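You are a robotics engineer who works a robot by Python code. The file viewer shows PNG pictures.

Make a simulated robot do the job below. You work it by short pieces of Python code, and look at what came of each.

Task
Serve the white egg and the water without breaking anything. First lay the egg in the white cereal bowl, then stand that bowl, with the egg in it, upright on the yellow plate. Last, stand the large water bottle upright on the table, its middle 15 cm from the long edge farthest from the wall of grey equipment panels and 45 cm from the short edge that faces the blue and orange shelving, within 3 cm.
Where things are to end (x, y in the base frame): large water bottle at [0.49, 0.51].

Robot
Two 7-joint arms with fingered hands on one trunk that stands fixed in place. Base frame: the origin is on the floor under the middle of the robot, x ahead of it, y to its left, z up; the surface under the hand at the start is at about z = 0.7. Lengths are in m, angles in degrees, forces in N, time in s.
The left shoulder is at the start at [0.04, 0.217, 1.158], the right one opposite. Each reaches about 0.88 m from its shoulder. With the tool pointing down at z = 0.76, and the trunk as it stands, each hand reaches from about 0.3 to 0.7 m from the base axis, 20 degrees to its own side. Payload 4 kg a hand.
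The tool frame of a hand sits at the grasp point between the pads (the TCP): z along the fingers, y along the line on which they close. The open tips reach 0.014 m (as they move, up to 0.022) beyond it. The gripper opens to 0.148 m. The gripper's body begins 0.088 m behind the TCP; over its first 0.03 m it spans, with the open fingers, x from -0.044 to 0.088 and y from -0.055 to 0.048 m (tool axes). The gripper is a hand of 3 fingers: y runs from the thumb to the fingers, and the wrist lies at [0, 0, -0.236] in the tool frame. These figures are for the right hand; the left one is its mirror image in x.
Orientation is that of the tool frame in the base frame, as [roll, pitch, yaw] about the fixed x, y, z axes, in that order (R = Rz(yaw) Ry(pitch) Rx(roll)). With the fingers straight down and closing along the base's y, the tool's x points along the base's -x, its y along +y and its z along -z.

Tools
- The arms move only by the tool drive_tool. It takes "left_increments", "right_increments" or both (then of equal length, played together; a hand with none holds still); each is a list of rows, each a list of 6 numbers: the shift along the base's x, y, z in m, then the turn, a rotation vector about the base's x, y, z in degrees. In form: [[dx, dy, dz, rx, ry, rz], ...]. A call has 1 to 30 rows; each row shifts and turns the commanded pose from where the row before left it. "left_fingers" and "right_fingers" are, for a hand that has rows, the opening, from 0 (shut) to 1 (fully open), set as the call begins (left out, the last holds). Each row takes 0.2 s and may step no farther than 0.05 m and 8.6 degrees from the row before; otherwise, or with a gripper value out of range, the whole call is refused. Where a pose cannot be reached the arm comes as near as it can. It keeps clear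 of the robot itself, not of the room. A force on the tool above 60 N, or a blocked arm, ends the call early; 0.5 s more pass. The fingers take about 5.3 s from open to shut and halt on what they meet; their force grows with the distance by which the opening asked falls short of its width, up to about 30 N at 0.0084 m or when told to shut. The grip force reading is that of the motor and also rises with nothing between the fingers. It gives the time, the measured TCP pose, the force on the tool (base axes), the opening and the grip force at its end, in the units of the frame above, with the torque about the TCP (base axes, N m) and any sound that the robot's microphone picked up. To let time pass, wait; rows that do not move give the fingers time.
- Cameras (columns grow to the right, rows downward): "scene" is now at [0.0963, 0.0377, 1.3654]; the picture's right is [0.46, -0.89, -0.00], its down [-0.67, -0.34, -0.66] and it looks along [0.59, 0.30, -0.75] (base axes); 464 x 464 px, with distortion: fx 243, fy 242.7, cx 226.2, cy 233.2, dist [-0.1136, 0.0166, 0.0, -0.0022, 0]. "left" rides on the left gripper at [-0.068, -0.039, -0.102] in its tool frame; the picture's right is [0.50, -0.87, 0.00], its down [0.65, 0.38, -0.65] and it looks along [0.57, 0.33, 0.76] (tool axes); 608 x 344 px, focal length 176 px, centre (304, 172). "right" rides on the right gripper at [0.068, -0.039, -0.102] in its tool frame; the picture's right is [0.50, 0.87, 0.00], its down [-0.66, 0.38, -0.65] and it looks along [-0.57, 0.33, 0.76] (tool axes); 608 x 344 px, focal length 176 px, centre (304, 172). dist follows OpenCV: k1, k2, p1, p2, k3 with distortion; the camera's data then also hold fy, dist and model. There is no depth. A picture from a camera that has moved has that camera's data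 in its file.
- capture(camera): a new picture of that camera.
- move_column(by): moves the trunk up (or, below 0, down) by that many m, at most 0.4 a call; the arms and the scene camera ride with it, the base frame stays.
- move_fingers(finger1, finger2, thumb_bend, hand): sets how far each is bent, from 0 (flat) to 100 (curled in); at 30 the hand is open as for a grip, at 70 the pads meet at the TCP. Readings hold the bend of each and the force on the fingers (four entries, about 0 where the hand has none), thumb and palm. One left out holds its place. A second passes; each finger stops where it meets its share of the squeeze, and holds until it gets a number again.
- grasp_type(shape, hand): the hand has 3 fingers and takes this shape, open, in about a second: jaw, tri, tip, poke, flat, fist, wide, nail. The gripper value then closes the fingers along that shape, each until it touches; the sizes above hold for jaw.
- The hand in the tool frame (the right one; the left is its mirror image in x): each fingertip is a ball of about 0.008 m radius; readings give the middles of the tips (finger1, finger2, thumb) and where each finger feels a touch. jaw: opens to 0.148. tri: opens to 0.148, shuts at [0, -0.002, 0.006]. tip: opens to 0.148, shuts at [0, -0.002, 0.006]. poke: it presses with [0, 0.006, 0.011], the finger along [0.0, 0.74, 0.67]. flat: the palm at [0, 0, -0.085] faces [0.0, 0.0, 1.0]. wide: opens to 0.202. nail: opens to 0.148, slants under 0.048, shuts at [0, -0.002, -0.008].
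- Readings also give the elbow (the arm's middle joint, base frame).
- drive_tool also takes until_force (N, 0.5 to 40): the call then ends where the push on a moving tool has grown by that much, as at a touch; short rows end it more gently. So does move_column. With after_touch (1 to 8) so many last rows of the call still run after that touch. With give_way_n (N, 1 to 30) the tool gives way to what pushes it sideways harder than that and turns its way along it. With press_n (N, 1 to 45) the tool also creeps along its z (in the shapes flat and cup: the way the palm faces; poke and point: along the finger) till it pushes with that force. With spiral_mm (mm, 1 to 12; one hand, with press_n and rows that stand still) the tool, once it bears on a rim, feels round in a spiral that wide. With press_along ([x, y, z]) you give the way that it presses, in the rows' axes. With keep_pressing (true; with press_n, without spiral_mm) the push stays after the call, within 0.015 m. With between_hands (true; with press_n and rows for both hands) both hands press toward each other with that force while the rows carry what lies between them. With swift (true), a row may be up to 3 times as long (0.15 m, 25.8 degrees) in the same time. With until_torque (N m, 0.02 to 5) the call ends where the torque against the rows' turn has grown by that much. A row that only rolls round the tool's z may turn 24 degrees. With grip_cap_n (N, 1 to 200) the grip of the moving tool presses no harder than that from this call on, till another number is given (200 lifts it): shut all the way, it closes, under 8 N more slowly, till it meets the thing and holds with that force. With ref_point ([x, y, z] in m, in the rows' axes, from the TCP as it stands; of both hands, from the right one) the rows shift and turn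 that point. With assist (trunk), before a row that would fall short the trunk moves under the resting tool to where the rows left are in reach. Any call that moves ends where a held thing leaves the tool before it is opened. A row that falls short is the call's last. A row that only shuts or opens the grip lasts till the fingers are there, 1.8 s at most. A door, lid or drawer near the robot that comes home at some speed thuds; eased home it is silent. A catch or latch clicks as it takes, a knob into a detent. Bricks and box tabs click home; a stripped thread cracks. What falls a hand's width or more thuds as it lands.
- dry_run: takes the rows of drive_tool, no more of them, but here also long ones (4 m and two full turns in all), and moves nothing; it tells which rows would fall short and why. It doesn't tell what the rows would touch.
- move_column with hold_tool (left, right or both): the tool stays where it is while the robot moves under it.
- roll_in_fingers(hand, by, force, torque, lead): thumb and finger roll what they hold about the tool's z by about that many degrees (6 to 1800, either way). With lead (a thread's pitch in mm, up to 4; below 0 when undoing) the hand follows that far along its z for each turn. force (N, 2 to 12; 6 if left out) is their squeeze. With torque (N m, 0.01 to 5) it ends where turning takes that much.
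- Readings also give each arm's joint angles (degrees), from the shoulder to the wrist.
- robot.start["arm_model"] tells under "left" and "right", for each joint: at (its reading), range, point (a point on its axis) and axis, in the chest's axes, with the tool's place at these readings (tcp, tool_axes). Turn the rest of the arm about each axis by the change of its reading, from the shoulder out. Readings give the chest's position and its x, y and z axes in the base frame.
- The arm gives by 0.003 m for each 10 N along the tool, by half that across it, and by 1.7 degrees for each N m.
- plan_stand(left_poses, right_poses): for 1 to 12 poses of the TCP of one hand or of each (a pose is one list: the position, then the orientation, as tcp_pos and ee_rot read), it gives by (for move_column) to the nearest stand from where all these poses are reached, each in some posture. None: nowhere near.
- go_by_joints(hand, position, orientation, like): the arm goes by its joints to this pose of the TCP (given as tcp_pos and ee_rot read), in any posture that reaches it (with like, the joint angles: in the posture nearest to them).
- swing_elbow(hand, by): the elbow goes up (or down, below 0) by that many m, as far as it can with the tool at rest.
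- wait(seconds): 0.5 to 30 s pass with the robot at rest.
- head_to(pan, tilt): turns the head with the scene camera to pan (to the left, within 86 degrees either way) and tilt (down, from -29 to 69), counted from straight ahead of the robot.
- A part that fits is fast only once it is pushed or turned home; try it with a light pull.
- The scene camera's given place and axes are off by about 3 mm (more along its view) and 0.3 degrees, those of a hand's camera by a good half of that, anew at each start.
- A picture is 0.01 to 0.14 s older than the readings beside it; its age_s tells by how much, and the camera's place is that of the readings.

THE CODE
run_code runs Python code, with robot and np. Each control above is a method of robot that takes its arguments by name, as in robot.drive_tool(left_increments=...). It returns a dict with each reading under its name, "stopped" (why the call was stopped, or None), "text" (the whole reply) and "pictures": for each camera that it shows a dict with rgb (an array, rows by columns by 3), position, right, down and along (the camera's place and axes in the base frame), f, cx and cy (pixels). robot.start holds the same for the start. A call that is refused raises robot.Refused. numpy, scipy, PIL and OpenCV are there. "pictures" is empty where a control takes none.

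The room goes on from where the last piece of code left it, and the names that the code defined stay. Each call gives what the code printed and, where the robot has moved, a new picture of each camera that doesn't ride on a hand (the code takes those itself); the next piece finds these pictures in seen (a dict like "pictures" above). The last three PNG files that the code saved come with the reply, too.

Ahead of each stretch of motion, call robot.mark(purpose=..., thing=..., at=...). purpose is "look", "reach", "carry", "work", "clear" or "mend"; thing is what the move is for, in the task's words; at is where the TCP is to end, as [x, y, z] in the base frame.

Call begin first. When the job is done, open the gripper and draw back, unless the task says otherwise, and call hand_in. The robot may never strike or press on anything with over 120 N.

Request:
begin()

```text
The code runs in /workdir/runs/start0.
t: 0.0
left_tcp_pos: [0.3619, 0.5135, 0.9874]
left_ee_rot: [-180.0, -0.1, -180.0]
left_wrist_force: [-0.3, 0.4, -0.4]
left_wrist_torque: [-0.01, 0.0, 0.02]
left_finger_gap: 0.1478
left_finger_force: 0.0
left_shape: jaw
left_bend: [30.0, 30.0, 30.0]
left_finger forces: [0.1, 0.0, 0.0, 0.0, 0.1, 0.0]
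left_fingertips: [[-0.0713, 0.0414, 0.0055], [0.071, 0.0414, 0.0064], [-0.0001, -0.0818, 0.0064]]
left_joint angles: [83.9, 1.5, 70.5, 106.6, 34.1, 143.4, 106.6]
left_elbow: [0.4016, 0.2569, 1.1282]
right_tcp_pos: [0.4496, 0.0538, 1.0652]
right_ee_rot: [180.0, 0.0, -179.9]
right_wrist_force: [-0.8, 0.4, -0.3]
right_wrist_torque: [-0.01, 0.01, -0.01]
right_finger_gap: 0.1478
right_finger_force: 0.0
right_shape: jaw
right_bend: [30.0, 30.0, 30.0]
right_finger forces: [0.1, 0.0, 0.0, 0.1, 0.0, 0.0]
right_fingertips: [[0.0715, 0.041, 0.0058], [-0.071, 0.0414, 0.0056], [0.0004, -0.0819, 0.0057]]
right_joint angles: [108.1, 5.2, -87.3, 88.4, 146.3, -116.0, 33.0]
right_elbow: [0.3879, -0.2176, 1.2755]
trunk travel left (down, up): [-0.328, 0.178]
chest position: [0.0048, 0.0004, 1.1575]
chest axes: [[1.0, 0.0, -0.0048], [0.0, 1.0, -0.0014], [0.0048, 0.0014, 1.0]]
head pan, tilt: [27.2, 48.4]
at 0 s; pictures: scene
```

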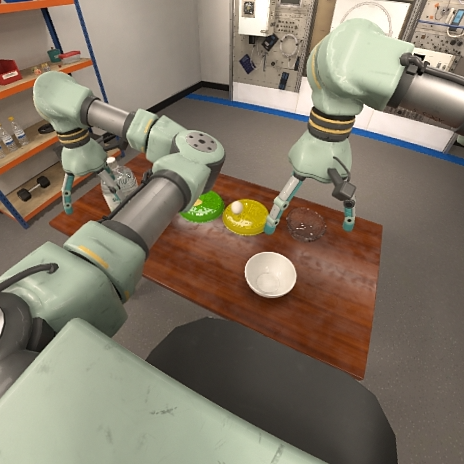

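```python
from PIL import Image
import cv2, json
print(robot.start.keys())
def save(p,name,s=2,crop=None):
    im=Image.fromarray(p['rgb'])
    if crop: im=im.crop(crop)
    im=im.resize((int(im.width*s),int(im.height*s)),Image.LANCZOS); im.save(name)
S0=robot.capture(camera='scene')['pictures']['scene']
L0=robot.capture(camera='left')['pictures']['left']
R0=robot.capture(camera='right')['pictures']['right']
for p in (S0,L0,R0): print({k:v for k,v in p.items() if k!='rgb'})
save(S0,'s.png',4,(40,120,400,400)); save(L0,'l.png',2.5); save(R0,'r.png',2.5)
print(robot.start['arm_model'])
```

```text
dict_keys(['stopped', 'text', 't', 'left_tcp_pos', 'left_ee_rot', 'left_wrist_force', 'left_wrist_torque', 'left_finger_gap', 'left_finger_force', 'left_shape', 'left_bend', 'left_finger forces', 'left_fingertips', 'left_joint angles', 'left_elbow', 'right_tcp_pos', 'right_ee_rot', 'right_wrist_force', 'right_wrist_torque', 'right_finger_gap', 'right_finger_force', 'right_shape', 'right_bend', 'right_finger forces', 'right_fingertips', 'right_joint angles', 'right_elbow', 'trunk travel left (down, up)', 'chest position', 'chest axes', 'head pan, tilt', 'pictures', 'arm_model'])
{'position': array([0.0963, 0.0377, 1.3654]), 'right': array([ 0.4573, -0.8893, -0.001 ]), 'down': array([-0.6678, -0.3427, -0.6607]), 'along': array([ 0.5872,  0.3028, -0.7506]), 'f': 243.0, 'cx': 226.2, 'cy': 233.2, 'fy': 242.7, 'dist': array([-0.1136,  0.0166,  0.    , -0.0022,  0.    ]), 'model': 'radial', 'age_s': 0.04}
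{'position': array([0.4291, 0.4738, 1.0894]), 'right': array([-4.987e-01, -8.668e-01,  7.000e-04]), 'down': array([-0.6555,  0.3777,  0.654 ]), 'along': array([-0.567 ,  0.3258, -0.7565]), 'f': 175.9, 'cx': 304.0, 'cy': 172.0, 'age_s': 0.027}
{'position': array([0.3819, 0.0156, 1.1692]), 'right': array([-5.025e-01,  8.646e-01, -1.000e-04]), 'down': array([0.6542, 0.3802, 0.6539]), 'along': array([ 0.5653,  0.3285, -0.7566]), 'f': 175.9, 'cx': 304.0, 'cy': 172.0, 'age_s': 0.034}
{'left': {'at': [83.93, 1.54, 70.5, 106.6, 34.11, 143.36, 106.57], 'range': [[-66.0, 170.0], [-23.0, 147.0], [-147.0, 147.0], [2.0, 144.0], [-164.0, 164.0], [-164.0, 164.0], [-172.0, 172.0]], 'point': [[0.0345, 0.1448, 0.0012], [0.0345, 0.215, 0.0013], [0.1434, 0.2179, -0.0098], [0.398, 0.2531, -0.0255], [0.4022, 0.3416, 0.0057], [0.3501, 0.5106, 0.0719], [0.3505, 0.5107, 0.0169]], 'axis': [[0.0, -1.0, -0.0014], [0.1011, -0.0014, 0.9949], [-0.9945, -0.027, 0.101], [0.1042, -0.335, 0.9365], [0.2758, -0.8949, -0.3508], [-0.2513, -0.8309, 0.4964], [-0.0088, -0.0019, 1.0]], 'slides': [False, False, False, False, False, False, False], 'tcp': [0.3521, 0.511, -0.1638], 'tool_axes': [[-1.0, -0.0001, -0.0088], [-0.0001, 1.0, 0.0019], [0.0088, 0.0019, -1.0]]}, 'right': {'at': [108.07, 5.17, -87.31, 88.37, 146.33, -116.03, 32.97], 'range': [[-66.0, 170.0], [-23.0, 147.0], [-147.0, 147.0], [2.0, 144.0], [-164.0, 164.0], [-164.0, 164.0], [-172.0, 172.0]], 'point': [[0.0345, -0.148, 0.0008], [0.0345, -0.2181, 0.0007], [0.1381, -0.2281, 0.035], [0.3819, -0.2213, 0.1174], [0.4189, -0.1367, 0.1341], [0.4373, 0.0506, 0.1498], [0.4378, 0.0508, 0.0948]], 'axis': [[0.0, -1.0, -0.0014], [0.3147, 0.0013, -0.9492], [0.9453, -0.0906, 0.3133], [-0.3184, -0.048, 0.9467], [0.0975, 0.9918, 0.0831], [0.7309, 0.4736, -0.4914],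 [0.0099, 0.0033, -0.9999]], 'slides': [False, False, False, False, False, False, False], 'tcp': [0.4396, 0.0514, -0.0859], 'tool_axes': [[-1.0, -0.001, -0.0099], [-0.0011, 1.0, 0.0033], [0.0099, 0.0033, -0.9999]]}}
at 0 s; pictures: s.png, l.png, r.png
```

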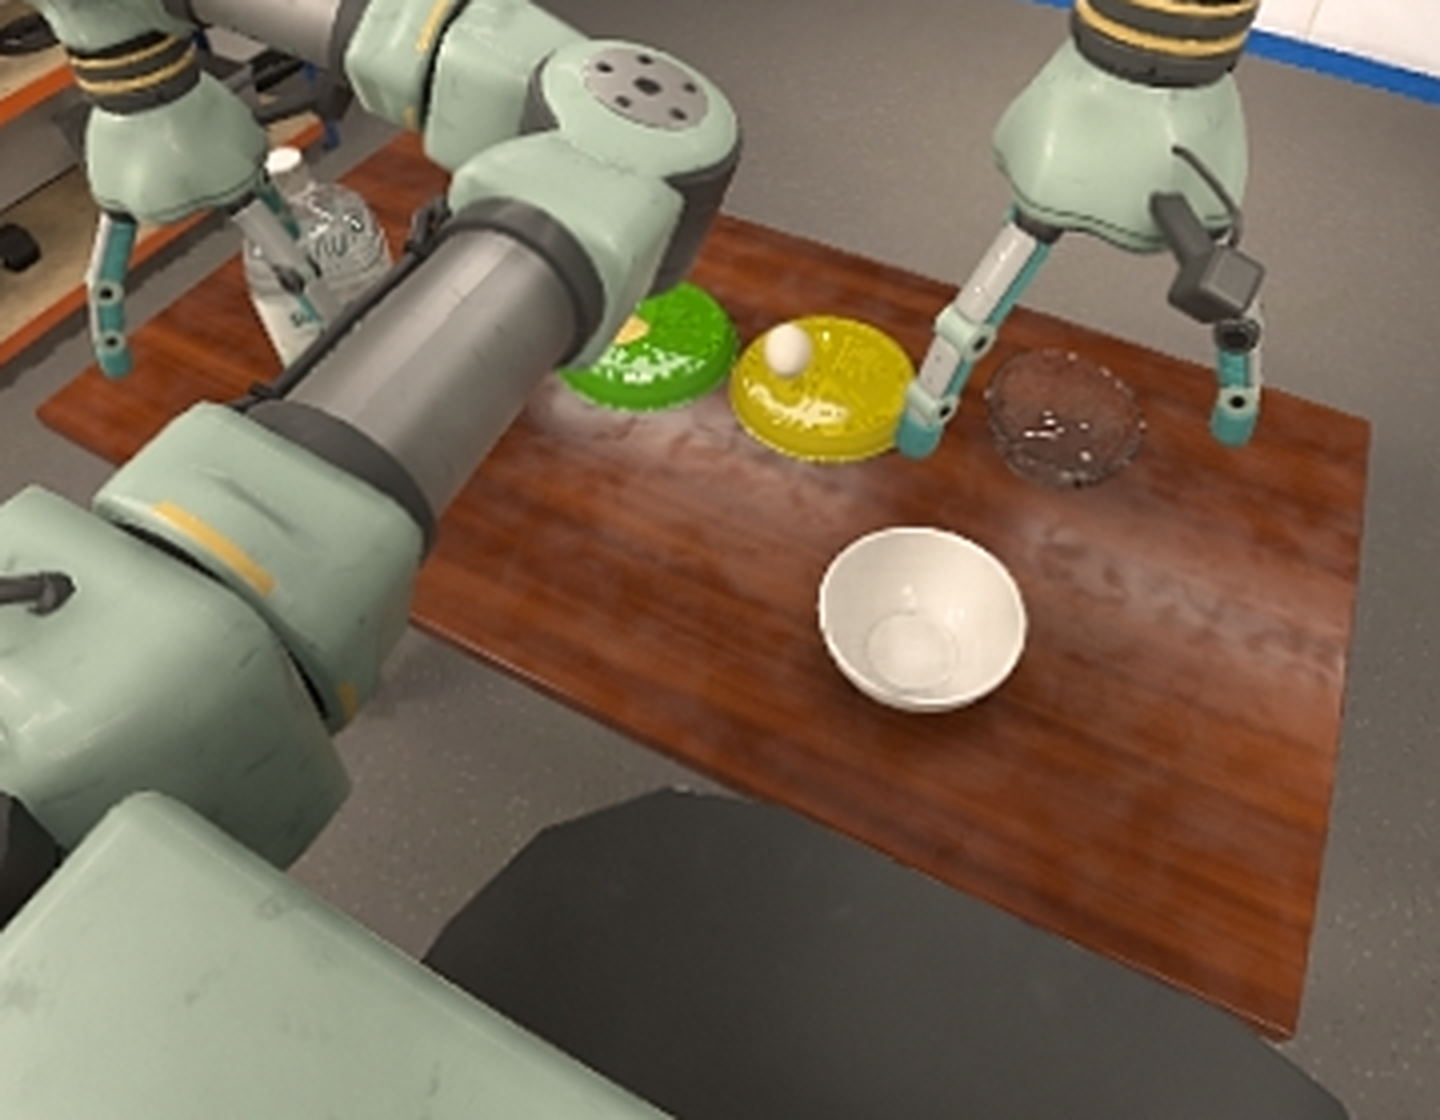

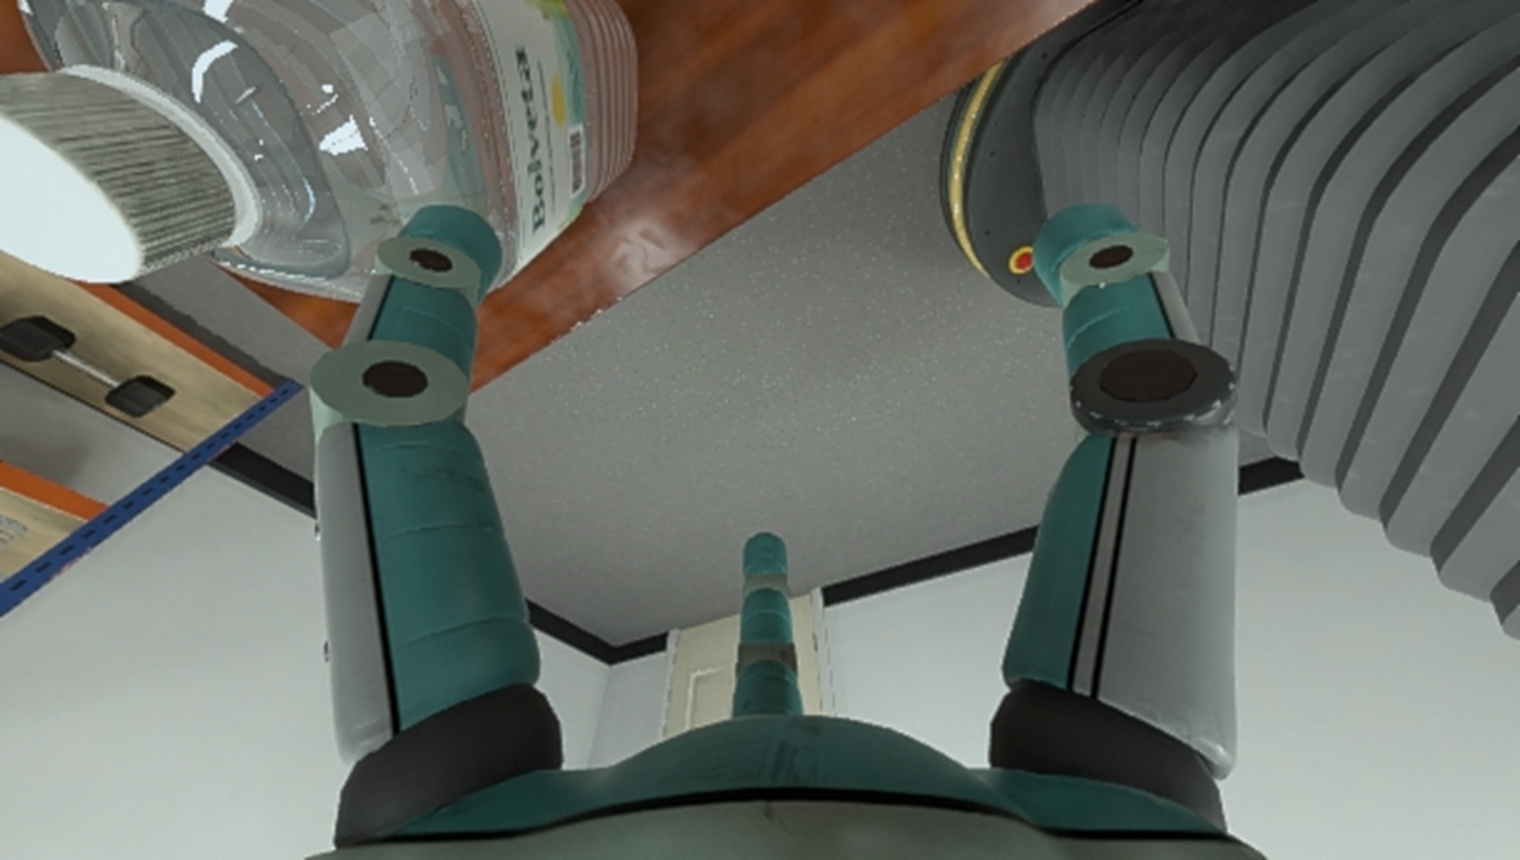

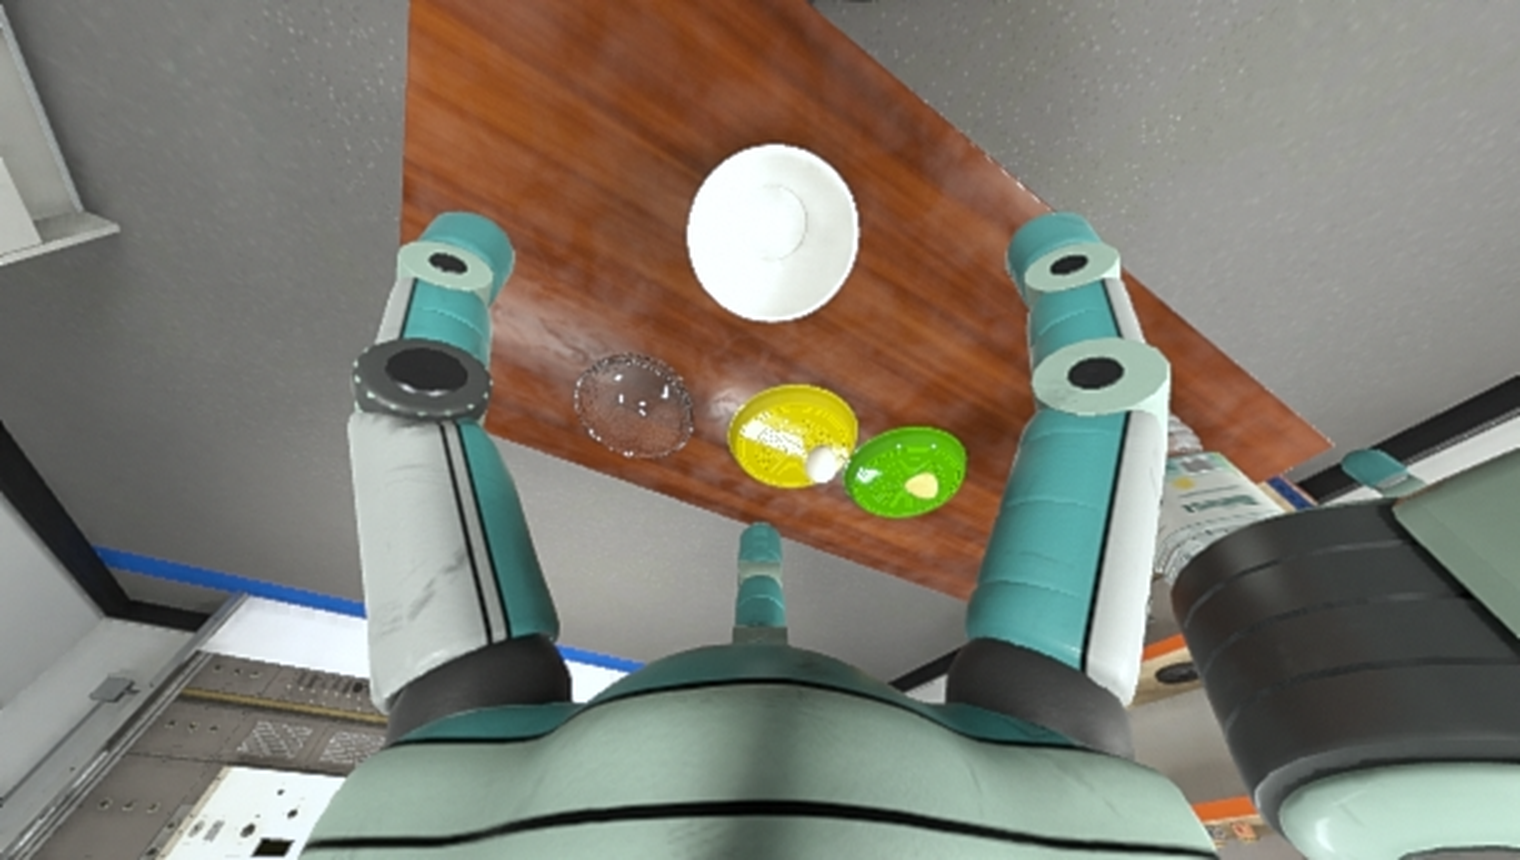

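```python
from scipy.spatial.transform import Rotation as Rot
from scipy.optimize import least_squares
np.set_printoptions(precision=4,suppress=True,linewidth=160)
def Kof(p): return np.array([[p['f'],0,p['cx']],[0,p.get('fy',p['f']),p['cy']],[0,0,1.]])
def Dof(p): return np.array(p.get('dist',np.zeros(5)),float)
def ray(p,u,v):
    x=cv2.undistortPointsIter(np.array([[[u,v]]],float),Kof(p),Dof(p),None,None,(3,100,1e-9))[0,0]
    d=np.array(p['right'])*x[0]+np.array(p['down'])*x[1]+np.array(p['along'])
    return np.array(p['position']),d/np.linalg.norm(d)
def onz(p,u,v,z):
    o,d=ray(p,u,v); return o+d*(z-o[2])/d[2]
def proj(p,P):
    P=np.atleast_2d(P)-np.array(p['position'])
    C=np.stack([P@p['right'],P@p['down'],P@p['along']],1)
    uv,_=cv2.projectPoints(C,np.zeros(3),np.zeros(3),Kof(p),Dof(p)); return uv[:,0]
def tri(*obs):
    A=np.zeros((3,3));b=np.zeros(3);rs=[]
    for p,u,v in obs:
        o,d=ray(p,u,v);M=np.eye(3)-np.outer(d,d);A+=M;b+=M@o;rs.append((o,M))
    X=np.linalg.solve(A,b); return X,[round(float(np.linalg.norm(M@(X-o))),4) for o,M in rs]
s=lambda x,y:(S0,40+(x+.5)/4-.5,120+(y+.5)/4-.5)
r=lambda x,y:(R0,(x+.5)/2.5-.5,(y+.5)/2.5-.5)
l=lambda x,y:(L0,(x+.5)/2.5-.5,(y+.5)/2.5-.5)
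print('egg',tri(s(787,351),r(823,465)))
print('corner near left',tri(s(38,411),r(1334,446)))
print('chip',tri(s(630,329),r(921,485)))
print('bowl bottom',tri(s(912,653),r(772,222)))
for c in [(38,411),(1370,423),(1294,1035),(415,620),(400,135),(730,215)]: print(c,onz(*s(*c),0.7))
for c in [(1334,446),(812,2),(410,2),(402,220),(490,432),(965,598)]: print(c,onz(*r(*c),0.7))
for c in [(1095,2),(475,390)]: print(c,onz(*l(*c),0.7))
print('cap',tri(s(283,158),l(30,195)))
save(S0,'s.png',10,(180,180,340,310)); save(R0,'r.png',8,(220,45,400,220)); save(S0,'l.png',12,(80,140,170,230))
```

```text
egg (array([0.7226, 0.316 , 0.7326]), [0.0033, 0.0033])
corner near left (array([0.3404, 0.9692, 0.6963]), [0.0038, 0.0038])
chip (array([0.6887, 0.4722, 0.7252]), [0.0027, 0.0027])
bowl bottom (array([0.4877, 0.0929, 0.706 ]), [0.0035, 0.0035])
(38, 411) [0.3421 0.9696 0.7   ]
(1370, 423) [ 0.9361 -0.2255  0.7   ]
(1294, 1035) [ 0.3402 -0.2264  0.7   ]
(415, 620) [0.3374 0.4616 0.7   ]
(400, 135) [0.9111 0.9755 0.7   ]
(730, 215) [0.9417 0.4946 0.7   ]
(1334, 446) [0.339  0.9544 0.7   ]
(812, 2) [0.3378 0.0353 0.7   ]
(410, 2) [ 0.4924 -0.2307  0.7   ]
(402, 220) [ 0.6721 -0.2296  0.7   ]
(490, 432) [ 0.9269 -0.1105  0.7   ]
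(965, 598) [0.9183 0.8236 0.7   ]
(1095, 2) [0.3433 0.2778 0.7   ]
(475, 390) [0.3423 0.8806 0.7   ]
cap (array([0.4771, 0.5997, 1.0039]), [0.0031, 0.0031])
at 0 s; pictures: s.png, r.png, l.png
```

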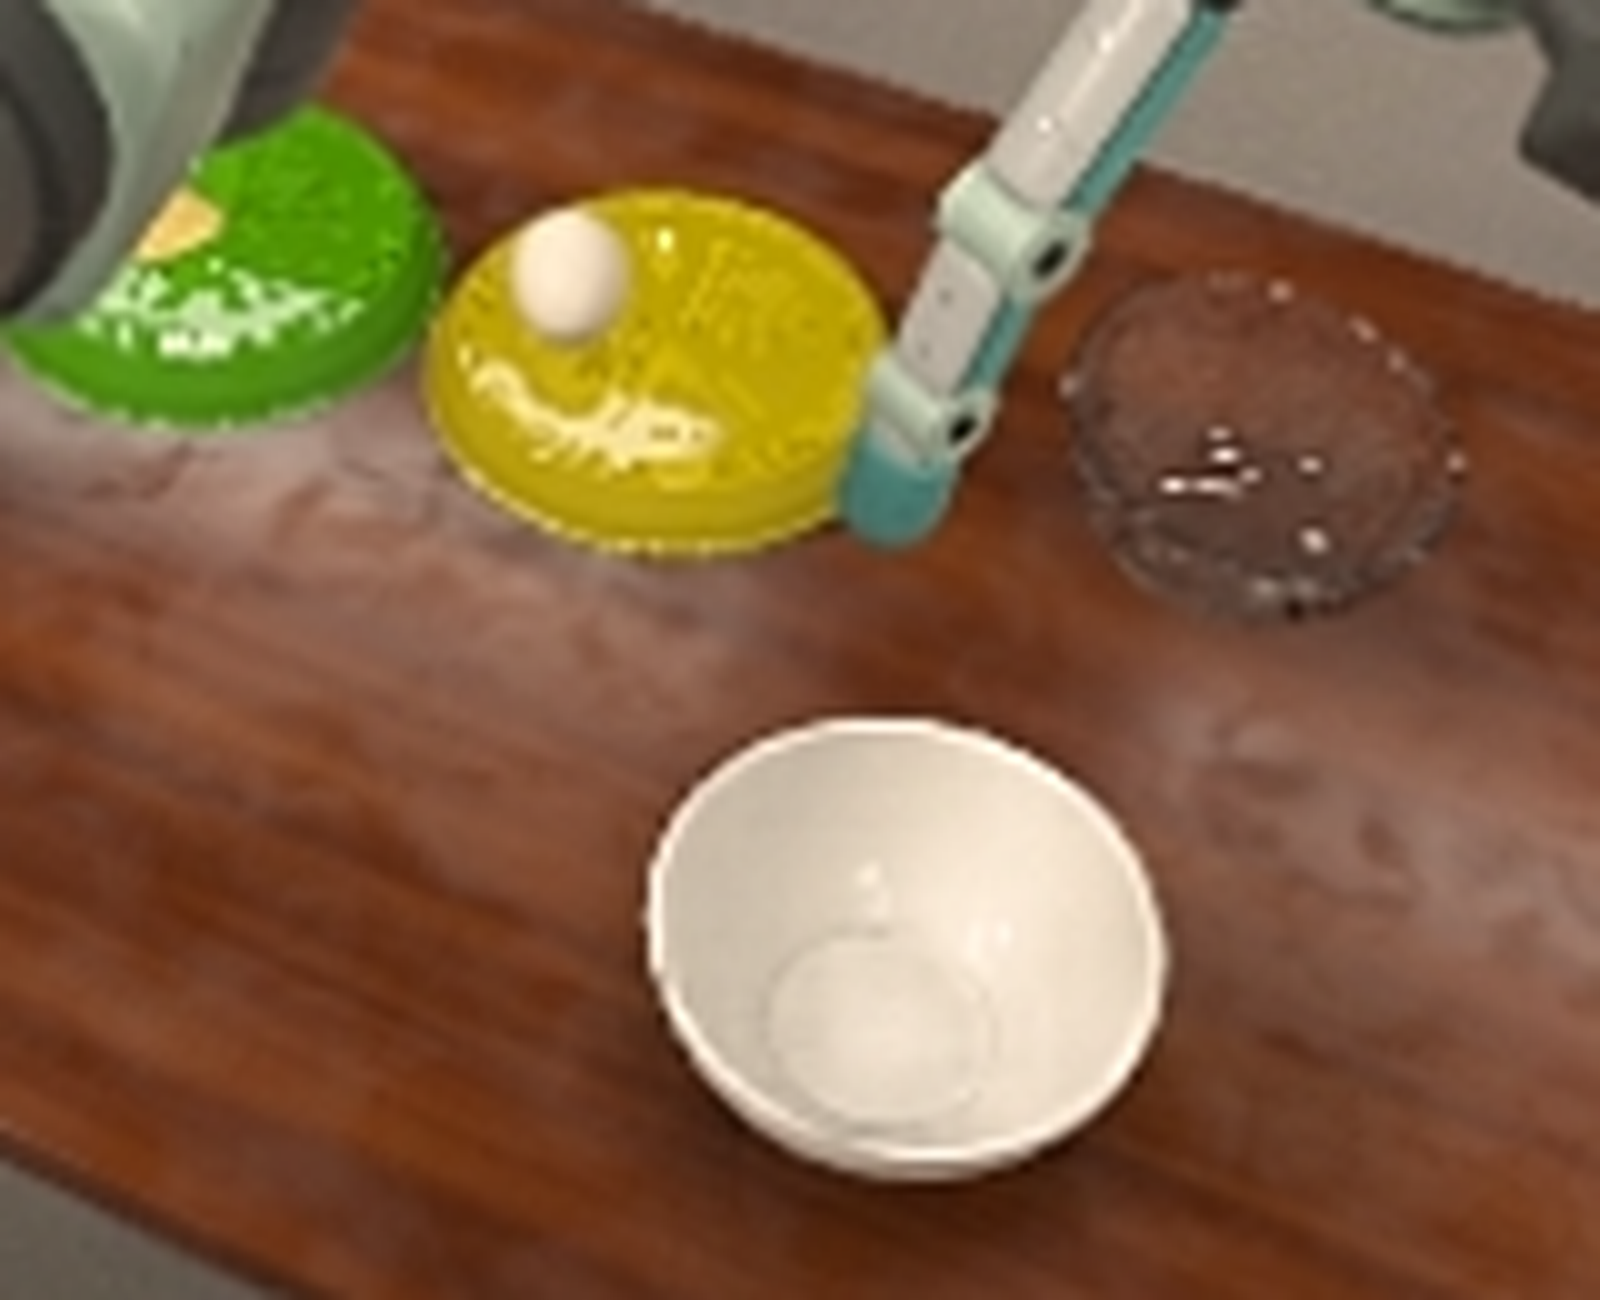

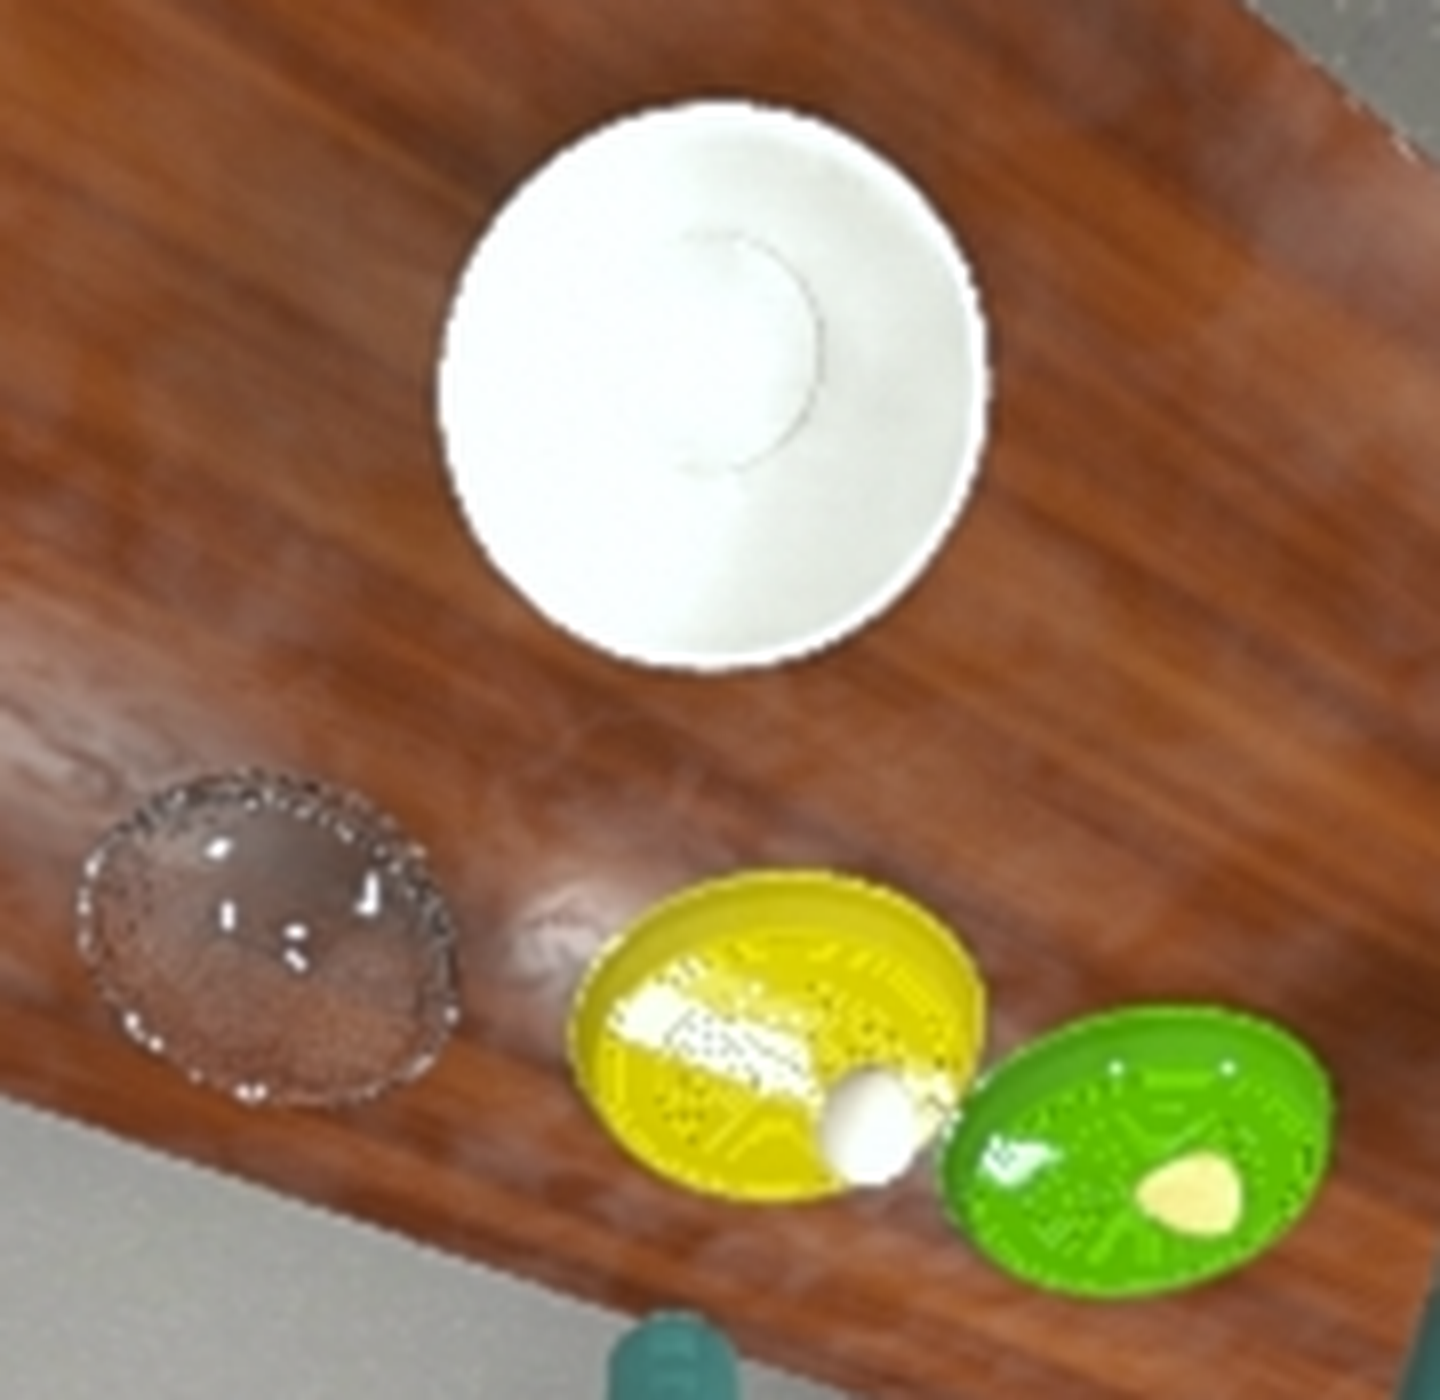

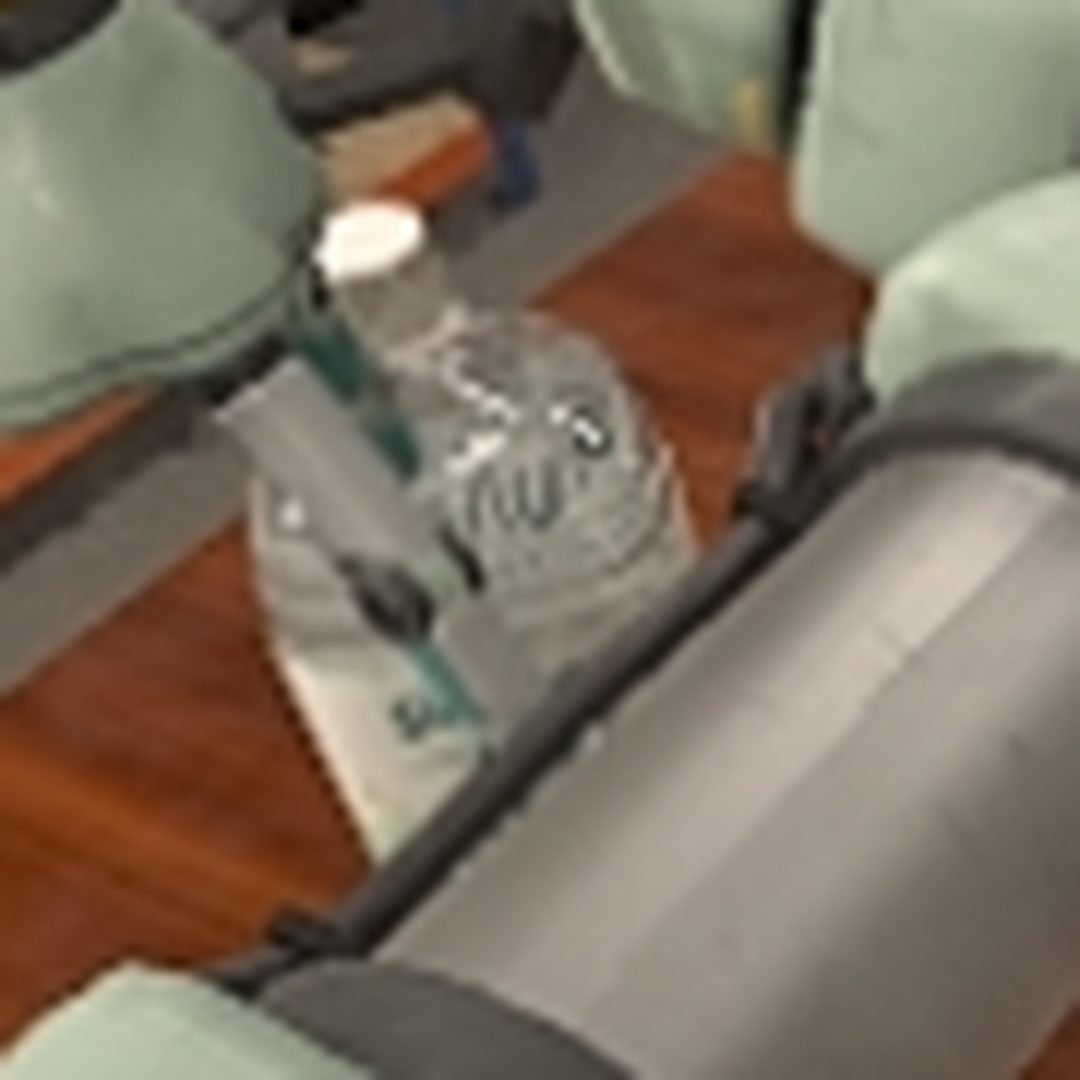

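```python
def px(p,x0,y0,sc): return lambda x,y:(p,x0+(x+.5)/sc-.5,y0+(y+.5)/sc-.5)
s=px(S0,180,180,10); r=px(R0,220,45,8)
def fitcircle(obs,x0,fixz=None):
    def res(q):
        z=q[2] if fixz is None else fixz
        return [np.linalg.norm(onz(*o,z)[:2]-q[:2])-q[3] for o in obs]
    f=least_squares(res,x0); return f.x,np.std(f.fun)
bs=[s(*c) for c in [(648,915),(700,795),(790,730),(890,715),(1030,755),(1130,850),(1167,960),(1130,1075),(1030,1150),(920,1163),(790,1118),(690,1025)]]
br=[r(*c) for c in [(437,390),(480,235),(590,130),(720,100),(860,140),(960,245),(992,380),(950,530),(850,635),(705,672),(570,635),(470,525)]]
print('bowl',fitcircle(bs+br,[.49,.09,.77,.08]))
for z in (.76,.77,.78): print(z,fitcircle(bs,[.49,.09,.77,.08],z),fitcircle(br,[.49,.09,.77,.08],z))
ps=[s(*c) for c in [(420,370),(450,280),(660,186),(780,215),(870,300),(810,525),(680,557),(560,535),(460,465)]]
pr=[r(*c) for c in [(568,1030),(610,935),(700,882),(790,868),(900,890),(970,950),(988,1020),(780,1203),(680,1185),(600,1120)]]
print('plate',fitcircle(ps+pr,[.7,.26,.72,.08]))
for z in (.715,.725,.735): print(z,fitcircle(ps,[.7,.26,.72,.08],z),fitcircle(pr,[.7,.26,.72,.08],z))
gs=[r(*c) for c in [(937,1170),(980,1075),(1080,1018),(1180,1003),(1290,1035),(1335,1115),(1300,1210),(1200,1280),(1100,1300),(990,1270)]]
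print('green',fitcircle(gs,[.7,.45,.72,.08],.722))
bb=[s(*c) for c in [(765,1020),(800,955),(880,930),(960,965),(993,1030),(960,1105),(880,1130),(800,1095)]]
bbr=[r(*c) for c in [(700,233),(770,250),(815,305),(820,370),(785,440),(710,472)]]
print('bowl floor',fitcircle(bb+bbr,[.49,.09,.71,.03]))
print('egg',tri(s(571,276),r(869,1126)), onz(*s(571,276),.727), onz(*r(869,1126),.727))
X=np.array([.7226,.316,.7326])
def ang(a,b): return np.arccos(ray(*a)[1]@ray(*b)[1])
print('egg w,h scene',ang(s(512,272),s(630,280))*np.linalg.norm(X-S0['position']),ang(s(568,208),s(573,345))*np.linalg.norm(X-S0['position']))
print('egg w,h right',ang(r(820,1125),r(917,1125))*np.linalg.norm(X-R0['position']),ang(r(869,1065),r(869,1187))*np.linalg.norm(X-R0['position']))
print('glass',tri(s(1265,440),r(268,945)))
b=px(S0,80,140,12)
Xb=np.array([.477,.6,.9]); print('bottle w',ang(b(262,620),b(665,440))*np.linalg.norm(Xb-S0['position']), 'cap',ang(b(318,262),b(428,218))*np.linalg.norm([.477,.6,1.0]-S0['position']))
```

```text
bowl (array([0.4887, 0.0928, 0.7682, 0.0753]), np.float64(0.0025627880491057033))
0.76 (array([0.4946, 0.097 , 0.7701, 0.0759]), np.float64(0.0010846683152392986)) (array([0.4904, 0.091 , 0.77  , 0.0771]), np.float64(0.00034344305676399994))
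0.77 (array([0.488 , 0.0961, 0.7981, 0.0747]), np.float64(0.0010667517589915364)) (array([0.4877, 0.0892, 0.77  , 0.0752]), np.float64(0.00033505002018230503))
0.78 (array([0.4814, 0.0951, 0.7718, 0.0734]), np.float64(0.0010488352027437807)) (array([0.4851, 0.0873, 0.7691, 0.0733]), np.float64(0.0003266569837929268))
plate (array([0.7189, 0.2685, 0.7124, 0.0969]), np.float64(0.005338684042124434))
0.715 (array([0.7193, 0.2736, 0.72  , 0.0964]), np.float64(0.0036291296089800604)) (array([0.7141, 0.2608, 1.7602, 0.0945]), np.float64(0.0027681837115343506))
0.725 (array([0.7097, 0.27  , 0.7356, 0.0949]), np.float64(0.003573331185038872)) (array([0.7068, 0.2554, 0.72  , 0.0924]), np.float64(0.0027072373474842665))
0.735 (array([0.7002, 0.2663, 0.7199, 0.0934]), np.float64(0.0035175327603904883)) (array([0.6995, 0.25  , 0.718 , 0.0903]), np.float64(0.002646290986670579))
green (array([0.6872, 0.4359, 0.72  , 0.0949]), np.float64(0.0034776652576070178))
bowl floor (array([0.4883, 0.0943, 0.7087, 0.0342]), np.float64(0.002610795180353473))
egg (array([0.7259, 0.316 , 0.7296]), [0.0045, 0.0045]) [0.7339 0.3207 0.727 ] [0.7232 0.3134 0.727 ]
egg w,h scene 0.04517208026297992 0.05226459366161382
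egg w,h right 0.04249887299650783 0.05378295779800064
glass (array([0.7285, 0.0497, 0.766 ]), [0.0047, 0.0047])
bottle w 0.11126679031713835 cap 0.02731138899338718
at 0 s; pictures: none, as the robot has not moved
```

```python
def ortho(p,x0,x1,y0,y1,z,res=0.0005):
    xs=np.arange(x1,x0,-res); ys=np.arange(y1,y0,-res)
    X,Y=np.meshgrid(xs,ys,indexing='ij'); P=np.stack([X,Y,np.full_like(X,z)],-1).reshape(-1,3)-p['position']
    zc=P@p['along']; a=P@p['right']/zc; b=P@p['down']/zc; k=Dof(p); r2=a*a+b*b; g=1+k[0]*r2+k[1]*r2*r2
    u=p['f']*(a*g+2*k[2]*a*b+k[3]*(r2+2*a*a))+p['cx']; v=p.get('fy',p['f'])*(b*g+k[2]*(r2+2*b*b)+2*k[3]*a*b)+p['cy']
    im=cv2.remap(p['rgb'],u.reshape(X.shape).astype('f4'),v.reshape(X.shape).astype('f4'),cv2.INTER_CUBIC)
    for x in np.arange(np.ceil(x0/.05)*.05,x1,.05):
        i=int(round((x1-x)/res)); cv2.line(im,(0,i),(im.shape[1],i),(0,200,255),1); cv2.putText(im,'%.2f'%x,(0,i-2),0,.45,(255,255,255),1)
    for y in np.arange(np.ceil(y0/.05)*.05,y1,.05):
        j=int(round((y1-y)/res)); cv2.line(im,(j,0),(j,im.shape[0]),(0,200,255),1); cv2.putText(im,'%.2f'%y,(j+2,12),0,.45,(255,255,255),1)
    return im
Image.fromarray(np.vstack([ortho(p,.58,.86,.1,.58,.72) for p in (S0,R0)])).save('o.png')
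def Rtool(e): return Rot.from_euler('xyz',e,degrees=True)
Rd=Rtool([180,0,180])
def ori(tilt,az,spin):
    # fingers lean by tilt towards azimuth az; spin about vertical first
    a=np.radians(az); ax=np.array([np.sin(a),-np.cos(a),0])
    return Rot.from_rotvec(ax*np.radians(tilt))*Rot.from_euler('z',spin,degrees=True)*Rd
st=robot.start
# thumb joints from the scene picture
Rr=Rtool(st['right_ee_rot']); Pr=np.array(st['right_tcp_pos'])
s4=px(S0,40,120,4); r25=px(R0,0,0,2.5)
for a,b in [((1238,402),(447,263)),((1238,335),(425,370)),((945,412),(1069,264)),((981,342),(1096,372))]:
    X,e=tri(s4(*a),r25(*b)); print(Rr.inv().apply(X-Pr),e)
for nm,P,az in [('egg',[.723,.316,.738],8),('plate',[.715,.265,.765],4)]:
  for t in (0,5,10,15,20,25,30,35):
    o=robot.plan_stand(left_poses=[list(P)+list(ori(t,az,0).as_euler('xyz',degrees=True))]); print(nm,t,o['text'][:200])
R=ori(30,8,0)*Rtool(st['left_ee_rot']).inv()
o=robot.dry_run(left_increments=[list(np.array([.72,.316,.74])-st['left_tcp_pos'])+list(R.as_rotvec(degrees=True))]); print(o)
```

```text
[ 0.0112 -0.0739 -0.0182] [0.0012, 0.0012]
[ 0.0187 -0.0601 -0.0554] [0.0001, 0.0001]
[ 0.0702  0.0367 -0.0112] [0.0016, 0.0016]
[ 0.0599  0.0308 -0.0439] [0.0017, 0.0017]
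egg 0 by: None
egg 5 by: None
egg 10 by: None
egg 15 by: None
egg 20 by: -0.2
egg 25 by: -0.2
egg 30 by: -0.2
egg 35 by: -0.2
plate 0 by: None
plate 5 by: None
plate 10 by: None
plate 15 by: None
plate 20 by: -0.1
plate 25 by: -0.1
plate 30 by: -0.2
plate 35 by: -0.2
{'stopped': None, 'text': 'left hand would fall short: row 1 (row 1: the arm would meet the other arm; short by 0.172 m and 11.0 degrees; another posture of the arm reaches the last pose; with assist the robot looks for a place from which the rows are in reach)\nleft fingertips at the last pose, as now bent (base frame): [[0.782, 0.355, 0.775], [0.659, 0.358, 0.704], [0.723, 0.234, 0.731]]', 'left hand would fall short': 'row 1 (row 1: the arm would meet the other arm; short by 0.172 m and 11.0 degrees; another posture of the arm reaches the last pose; with assist the robot looks for a place from which the rows are in reach)', 'left fingertips at the last pose, as now bent (base frame)': [[0.782, 0.355, 0.775], [0.659, 0.358, 0.704], [0.723, 0.234, 0.731]], 'pictures': {}}
at 0 s; pictures: scene, o.png
```

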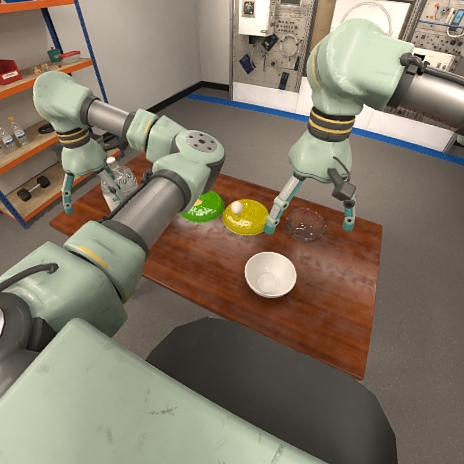

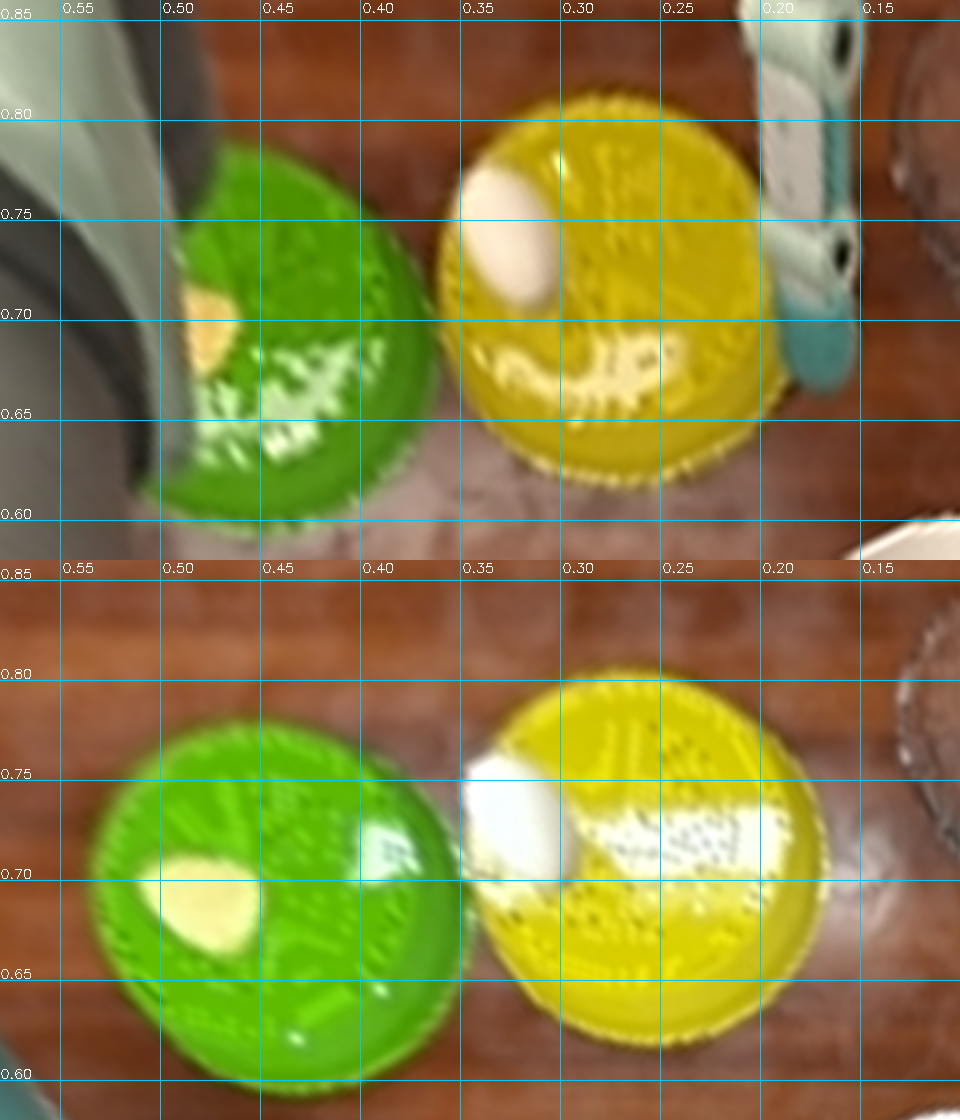

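```python
AM=robot.start['arm_model']
def fk(q,hand='left',chest=None,axes=None):
    m=AM[hand]; T=np.eye(4); pts=[]
    for i in range(7):
        p=np.array(m['point'][i]); a=np.array(m['axis'][i]); a=a/np.linalg.norm(a)
        pts.append(T[:3,:3]@p+T[:3,3])
        R=Rot.from_rotvec(a*np.radians(q[i]-m['at'][i])).as_matrix(); A=np.eye(4);A[:3,:3]=R;A[:3,3]=p-R@p; T=T@A
    tcp=T[:3,:3]@m['tcp']+T[:3,3]; Rt=T[:3,:3]@np.array(m['tool_axes']).T
    C=np.array(st['chest axes'] if axes is None else axes).T; c=np.array(st['chest position'] if chest is None else chest)
    return C@tcp+c, Rot.from_matrix(C@Rt), np.array(pts)@C.T+c
q0=np.array(st['left_joint angles']); print(fk(q0)[0],fk(q0)[1].as_euler('xyz',degrees=True),fk(q0)[2])
for e in (2,5,10,15,20,25,30,40):
    q=q0.copy();q[3]=e;P=fk(q)[2];print(e,np.linalg.norm(P[5]-P[1]))
def ik(P,R,q,dz=0,hand='left',w=1e-4,q3=None):
    c=np.array(st['chest position'])+[0,0,dz]; rg=np.array(AM[hand]['range'])
    def res(x):
        t,r,_=fk(x,hand,c); return np.r_[(t-P)*10,(r*R.inv()).as_rotvec()*3,w*(x-q),0 if q3 is None else .01*(x[2]-q3)]
    f=least_squares(res,np.clip(q,rg[:,0]+1.1,rg[:,1]-1.1),bounds=(rg[:,0]+1,rg[:,1]-1)); t,r,pts=fk(f.x,hand,c)
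    return f.x,np.linalg.norm(t-P),pts
for nm,P,az in [('egg',[.723,.316,.738],8),('plate',[.712,.265,.775],4)]:
  for t in (15,16,17,18,19,20,22,25):
    R=ori(t,az,0); W=np.array(P)-R.apply([0,0,.236])
    o=robot.plan_stand(left_poses=[list(P)+list(R.as_euler('xyz',degrees=True))]); print(nm,t,o['text'][:200],[round(np.linalg.norm(W-[.0393,.2154,1.158+dz]),3) for dz in (-.1,-.15,-.2)])
```

```text
[0.3563 0.5109 0.9911] [ 179.9884    0.2234 -179.9805] [[0.0393 0.1452 1.1583]
 [0.0393 0.2154 1.1583]
 [0.1481 0.2182 1.1466]
 [0.4027 0.2532 1.1295]
 [0.4071 0.3418 1.1606]
 [0.3555 0.5109 1.2268]
 [0.3556 0.5109 1.1718]]
2 0.6440192803408611
5 0.6450874624345055
10 0.6459029767787487
15 0.6455112946770357
20 0.6439132015693282
25 0.6411119061907758
30 0.63711303792909
40 0.6255571750112178
egg 15 by: None [np.float64(0.637), np.float64(0.631), np.float64(0.63)]
egg 16 by: None [np.float64(0.633), np.float64(0.627), np.float64(0.626)]
egg 17 by: None [np.float64(0.629), np.float64(0.624), np.float64(0.622)]
egg 18 by: None [np.float64(0.625), np.float64(0.62), np.float64(0.618)]
egg 19 by: -0.2 [np.float64(0.622), np.float64(0.616), np.float64(0.614)]
egg 20 by: -0.2 [np.float64(0.618), np.float64(0.612), np.float64(0.61)]
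egg 22 by: -0.2 [np.float64(0.611), np.float64(0.605), np.float64(0.603)]
egg 25 by: -0.2 [np.float64(0.601), np.float64(0.594), np.float64(0.591)]
plate 15 by: None [np.float64(0.616), np.float64(0.613), np.float64(0.615)]
plate 16 by: -0.1 [np.float64(0.612), np.float64(0.61), np.float64(0.611)]
plate 17 by: -0.1 [np.float64(0.608), np.float64(0.606), np.float64(0.607)]
plate 18 by: -0.1 [np.float64(0.604), np.float64(0.602), np.float64(0.603)]
plate 19 by: -0.1 [np.float64(0.601), np.float64(0.598), np.float64(0.599)]
plate 20 by: -0.1 [np.float64(0.597), np.float64(0.594), np.float64(0.595)]
plate 22 by: -0.1 [np.float64(0.59), np.float64(0.586), np.float64(0.587)]
plate 25 by: -0.1 [np.float64(0.579), np.float64(0.575), np.float64(0.576)]
at 0 s; pictures: scene
```

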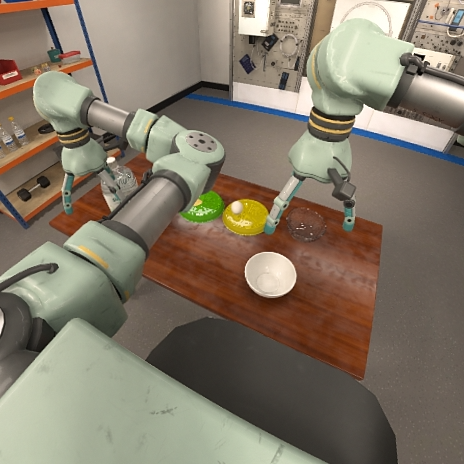

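```python
def sols(P,R,dz,q3s,hand='left'):
    out=[]
    for q3 in q3s:
        got=[]
        for q5 in (-120,0,120):
            for q6 in (100,-100):
              for q7 in (-90,90):
                q,e,pts=ik(np.array(P),R,np.array([80,10,q3,60,q5,q6,q7]),dz,hand,q3=q3)
                r=fk(q,hand)[1]
                if e<.002 and (r*R.inv()).magnitude()<.01 and abs(q[2]-q3)<3 and not any(np.abs(q-g).max()<10 for g in got):
                    got.append(q); print('  ',q.round(0),'elbow',pts[3].round(2))
for nm,P,R,dz in [('egg',[.723,.316,.738],ori(19,8,0),-.15),('bowl',[.49,.093,.77],ori(13,4,0),-.15),('bottle',[.477,.6,.98],ori(0,0,0),-.15)]:
    print(nm); sols(P,R,dz,(70,30,0,-30,-60,-90))
```

```text
egg
   [ 79. -10.  70.  46. -34. -93.  84.] elbow [0.4  0.18 0.95]
   [  79.  -10.   70.   46.   91.   93. -151.] elbow [0.4  0.18 0.95]
   [  68.   -1.   30.   46.   10. -110.  105.] elbow [0.39 0.22 0.9 ]
   [  68.   -1.   30.   46.  119.  110. -146.] elbow [0.39 0.22 0.9 ]
   [  65.    9.    0.   46.   41. -113.  121.] elbow [0.38 0.27 0.89]
   [  65.    9.    0.   46.  146.  114. -134.] elbow [0.38 0.27 0.89]
   [  68.   19.  -30.   46.   66. -108.  131.] elbow [0.37 0.32 0.9 ]
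   [  76.   26.  -60.   46. -152.   96. -104.] elbow [0.37 0.35 0.94]
   [ 76.  26. -60.  46.  86. -96. 134.] elbow [0.37 0.35 0.94]
   [  86.   28.  -90.   46. -123.   81.  -93.] elbow [0.37 0.36 0.98]
   [ 86.  28. -90.  46. 103. -81. 133.] elbow [0.37 0.36 0.98]
bowl
   [  67.   23.  -60.  112.  124. -151. -134.] elbow [0.36 0.33 0.88]
   [  89.   28.  -90.  112. -139.  108.  -41.] elbow [0.38 0.36 1.  ]
   [  89.   28.  -90.  112.  111. -108. -152.] elbow [0.38 0.36 1.  ]
bottle
   [ 107.   21.   70.   45.  -35. -144.   79.] elbow [0.35 0.37 1.12]
   [107.  21.  70.  45.  31. 144. 145.] elbow [0.35 0.37 1.12]
   [ 115.   58.  -90.   45. -160.  153. -169.] elbow [0.24 0.51 1.1 ]
   [ 115.   58.  -90.   45.  148. -153.  140.] elbow [0.24 0.51 1.1 ]
at 0 s; pictures: none, as the robot has not moved
```

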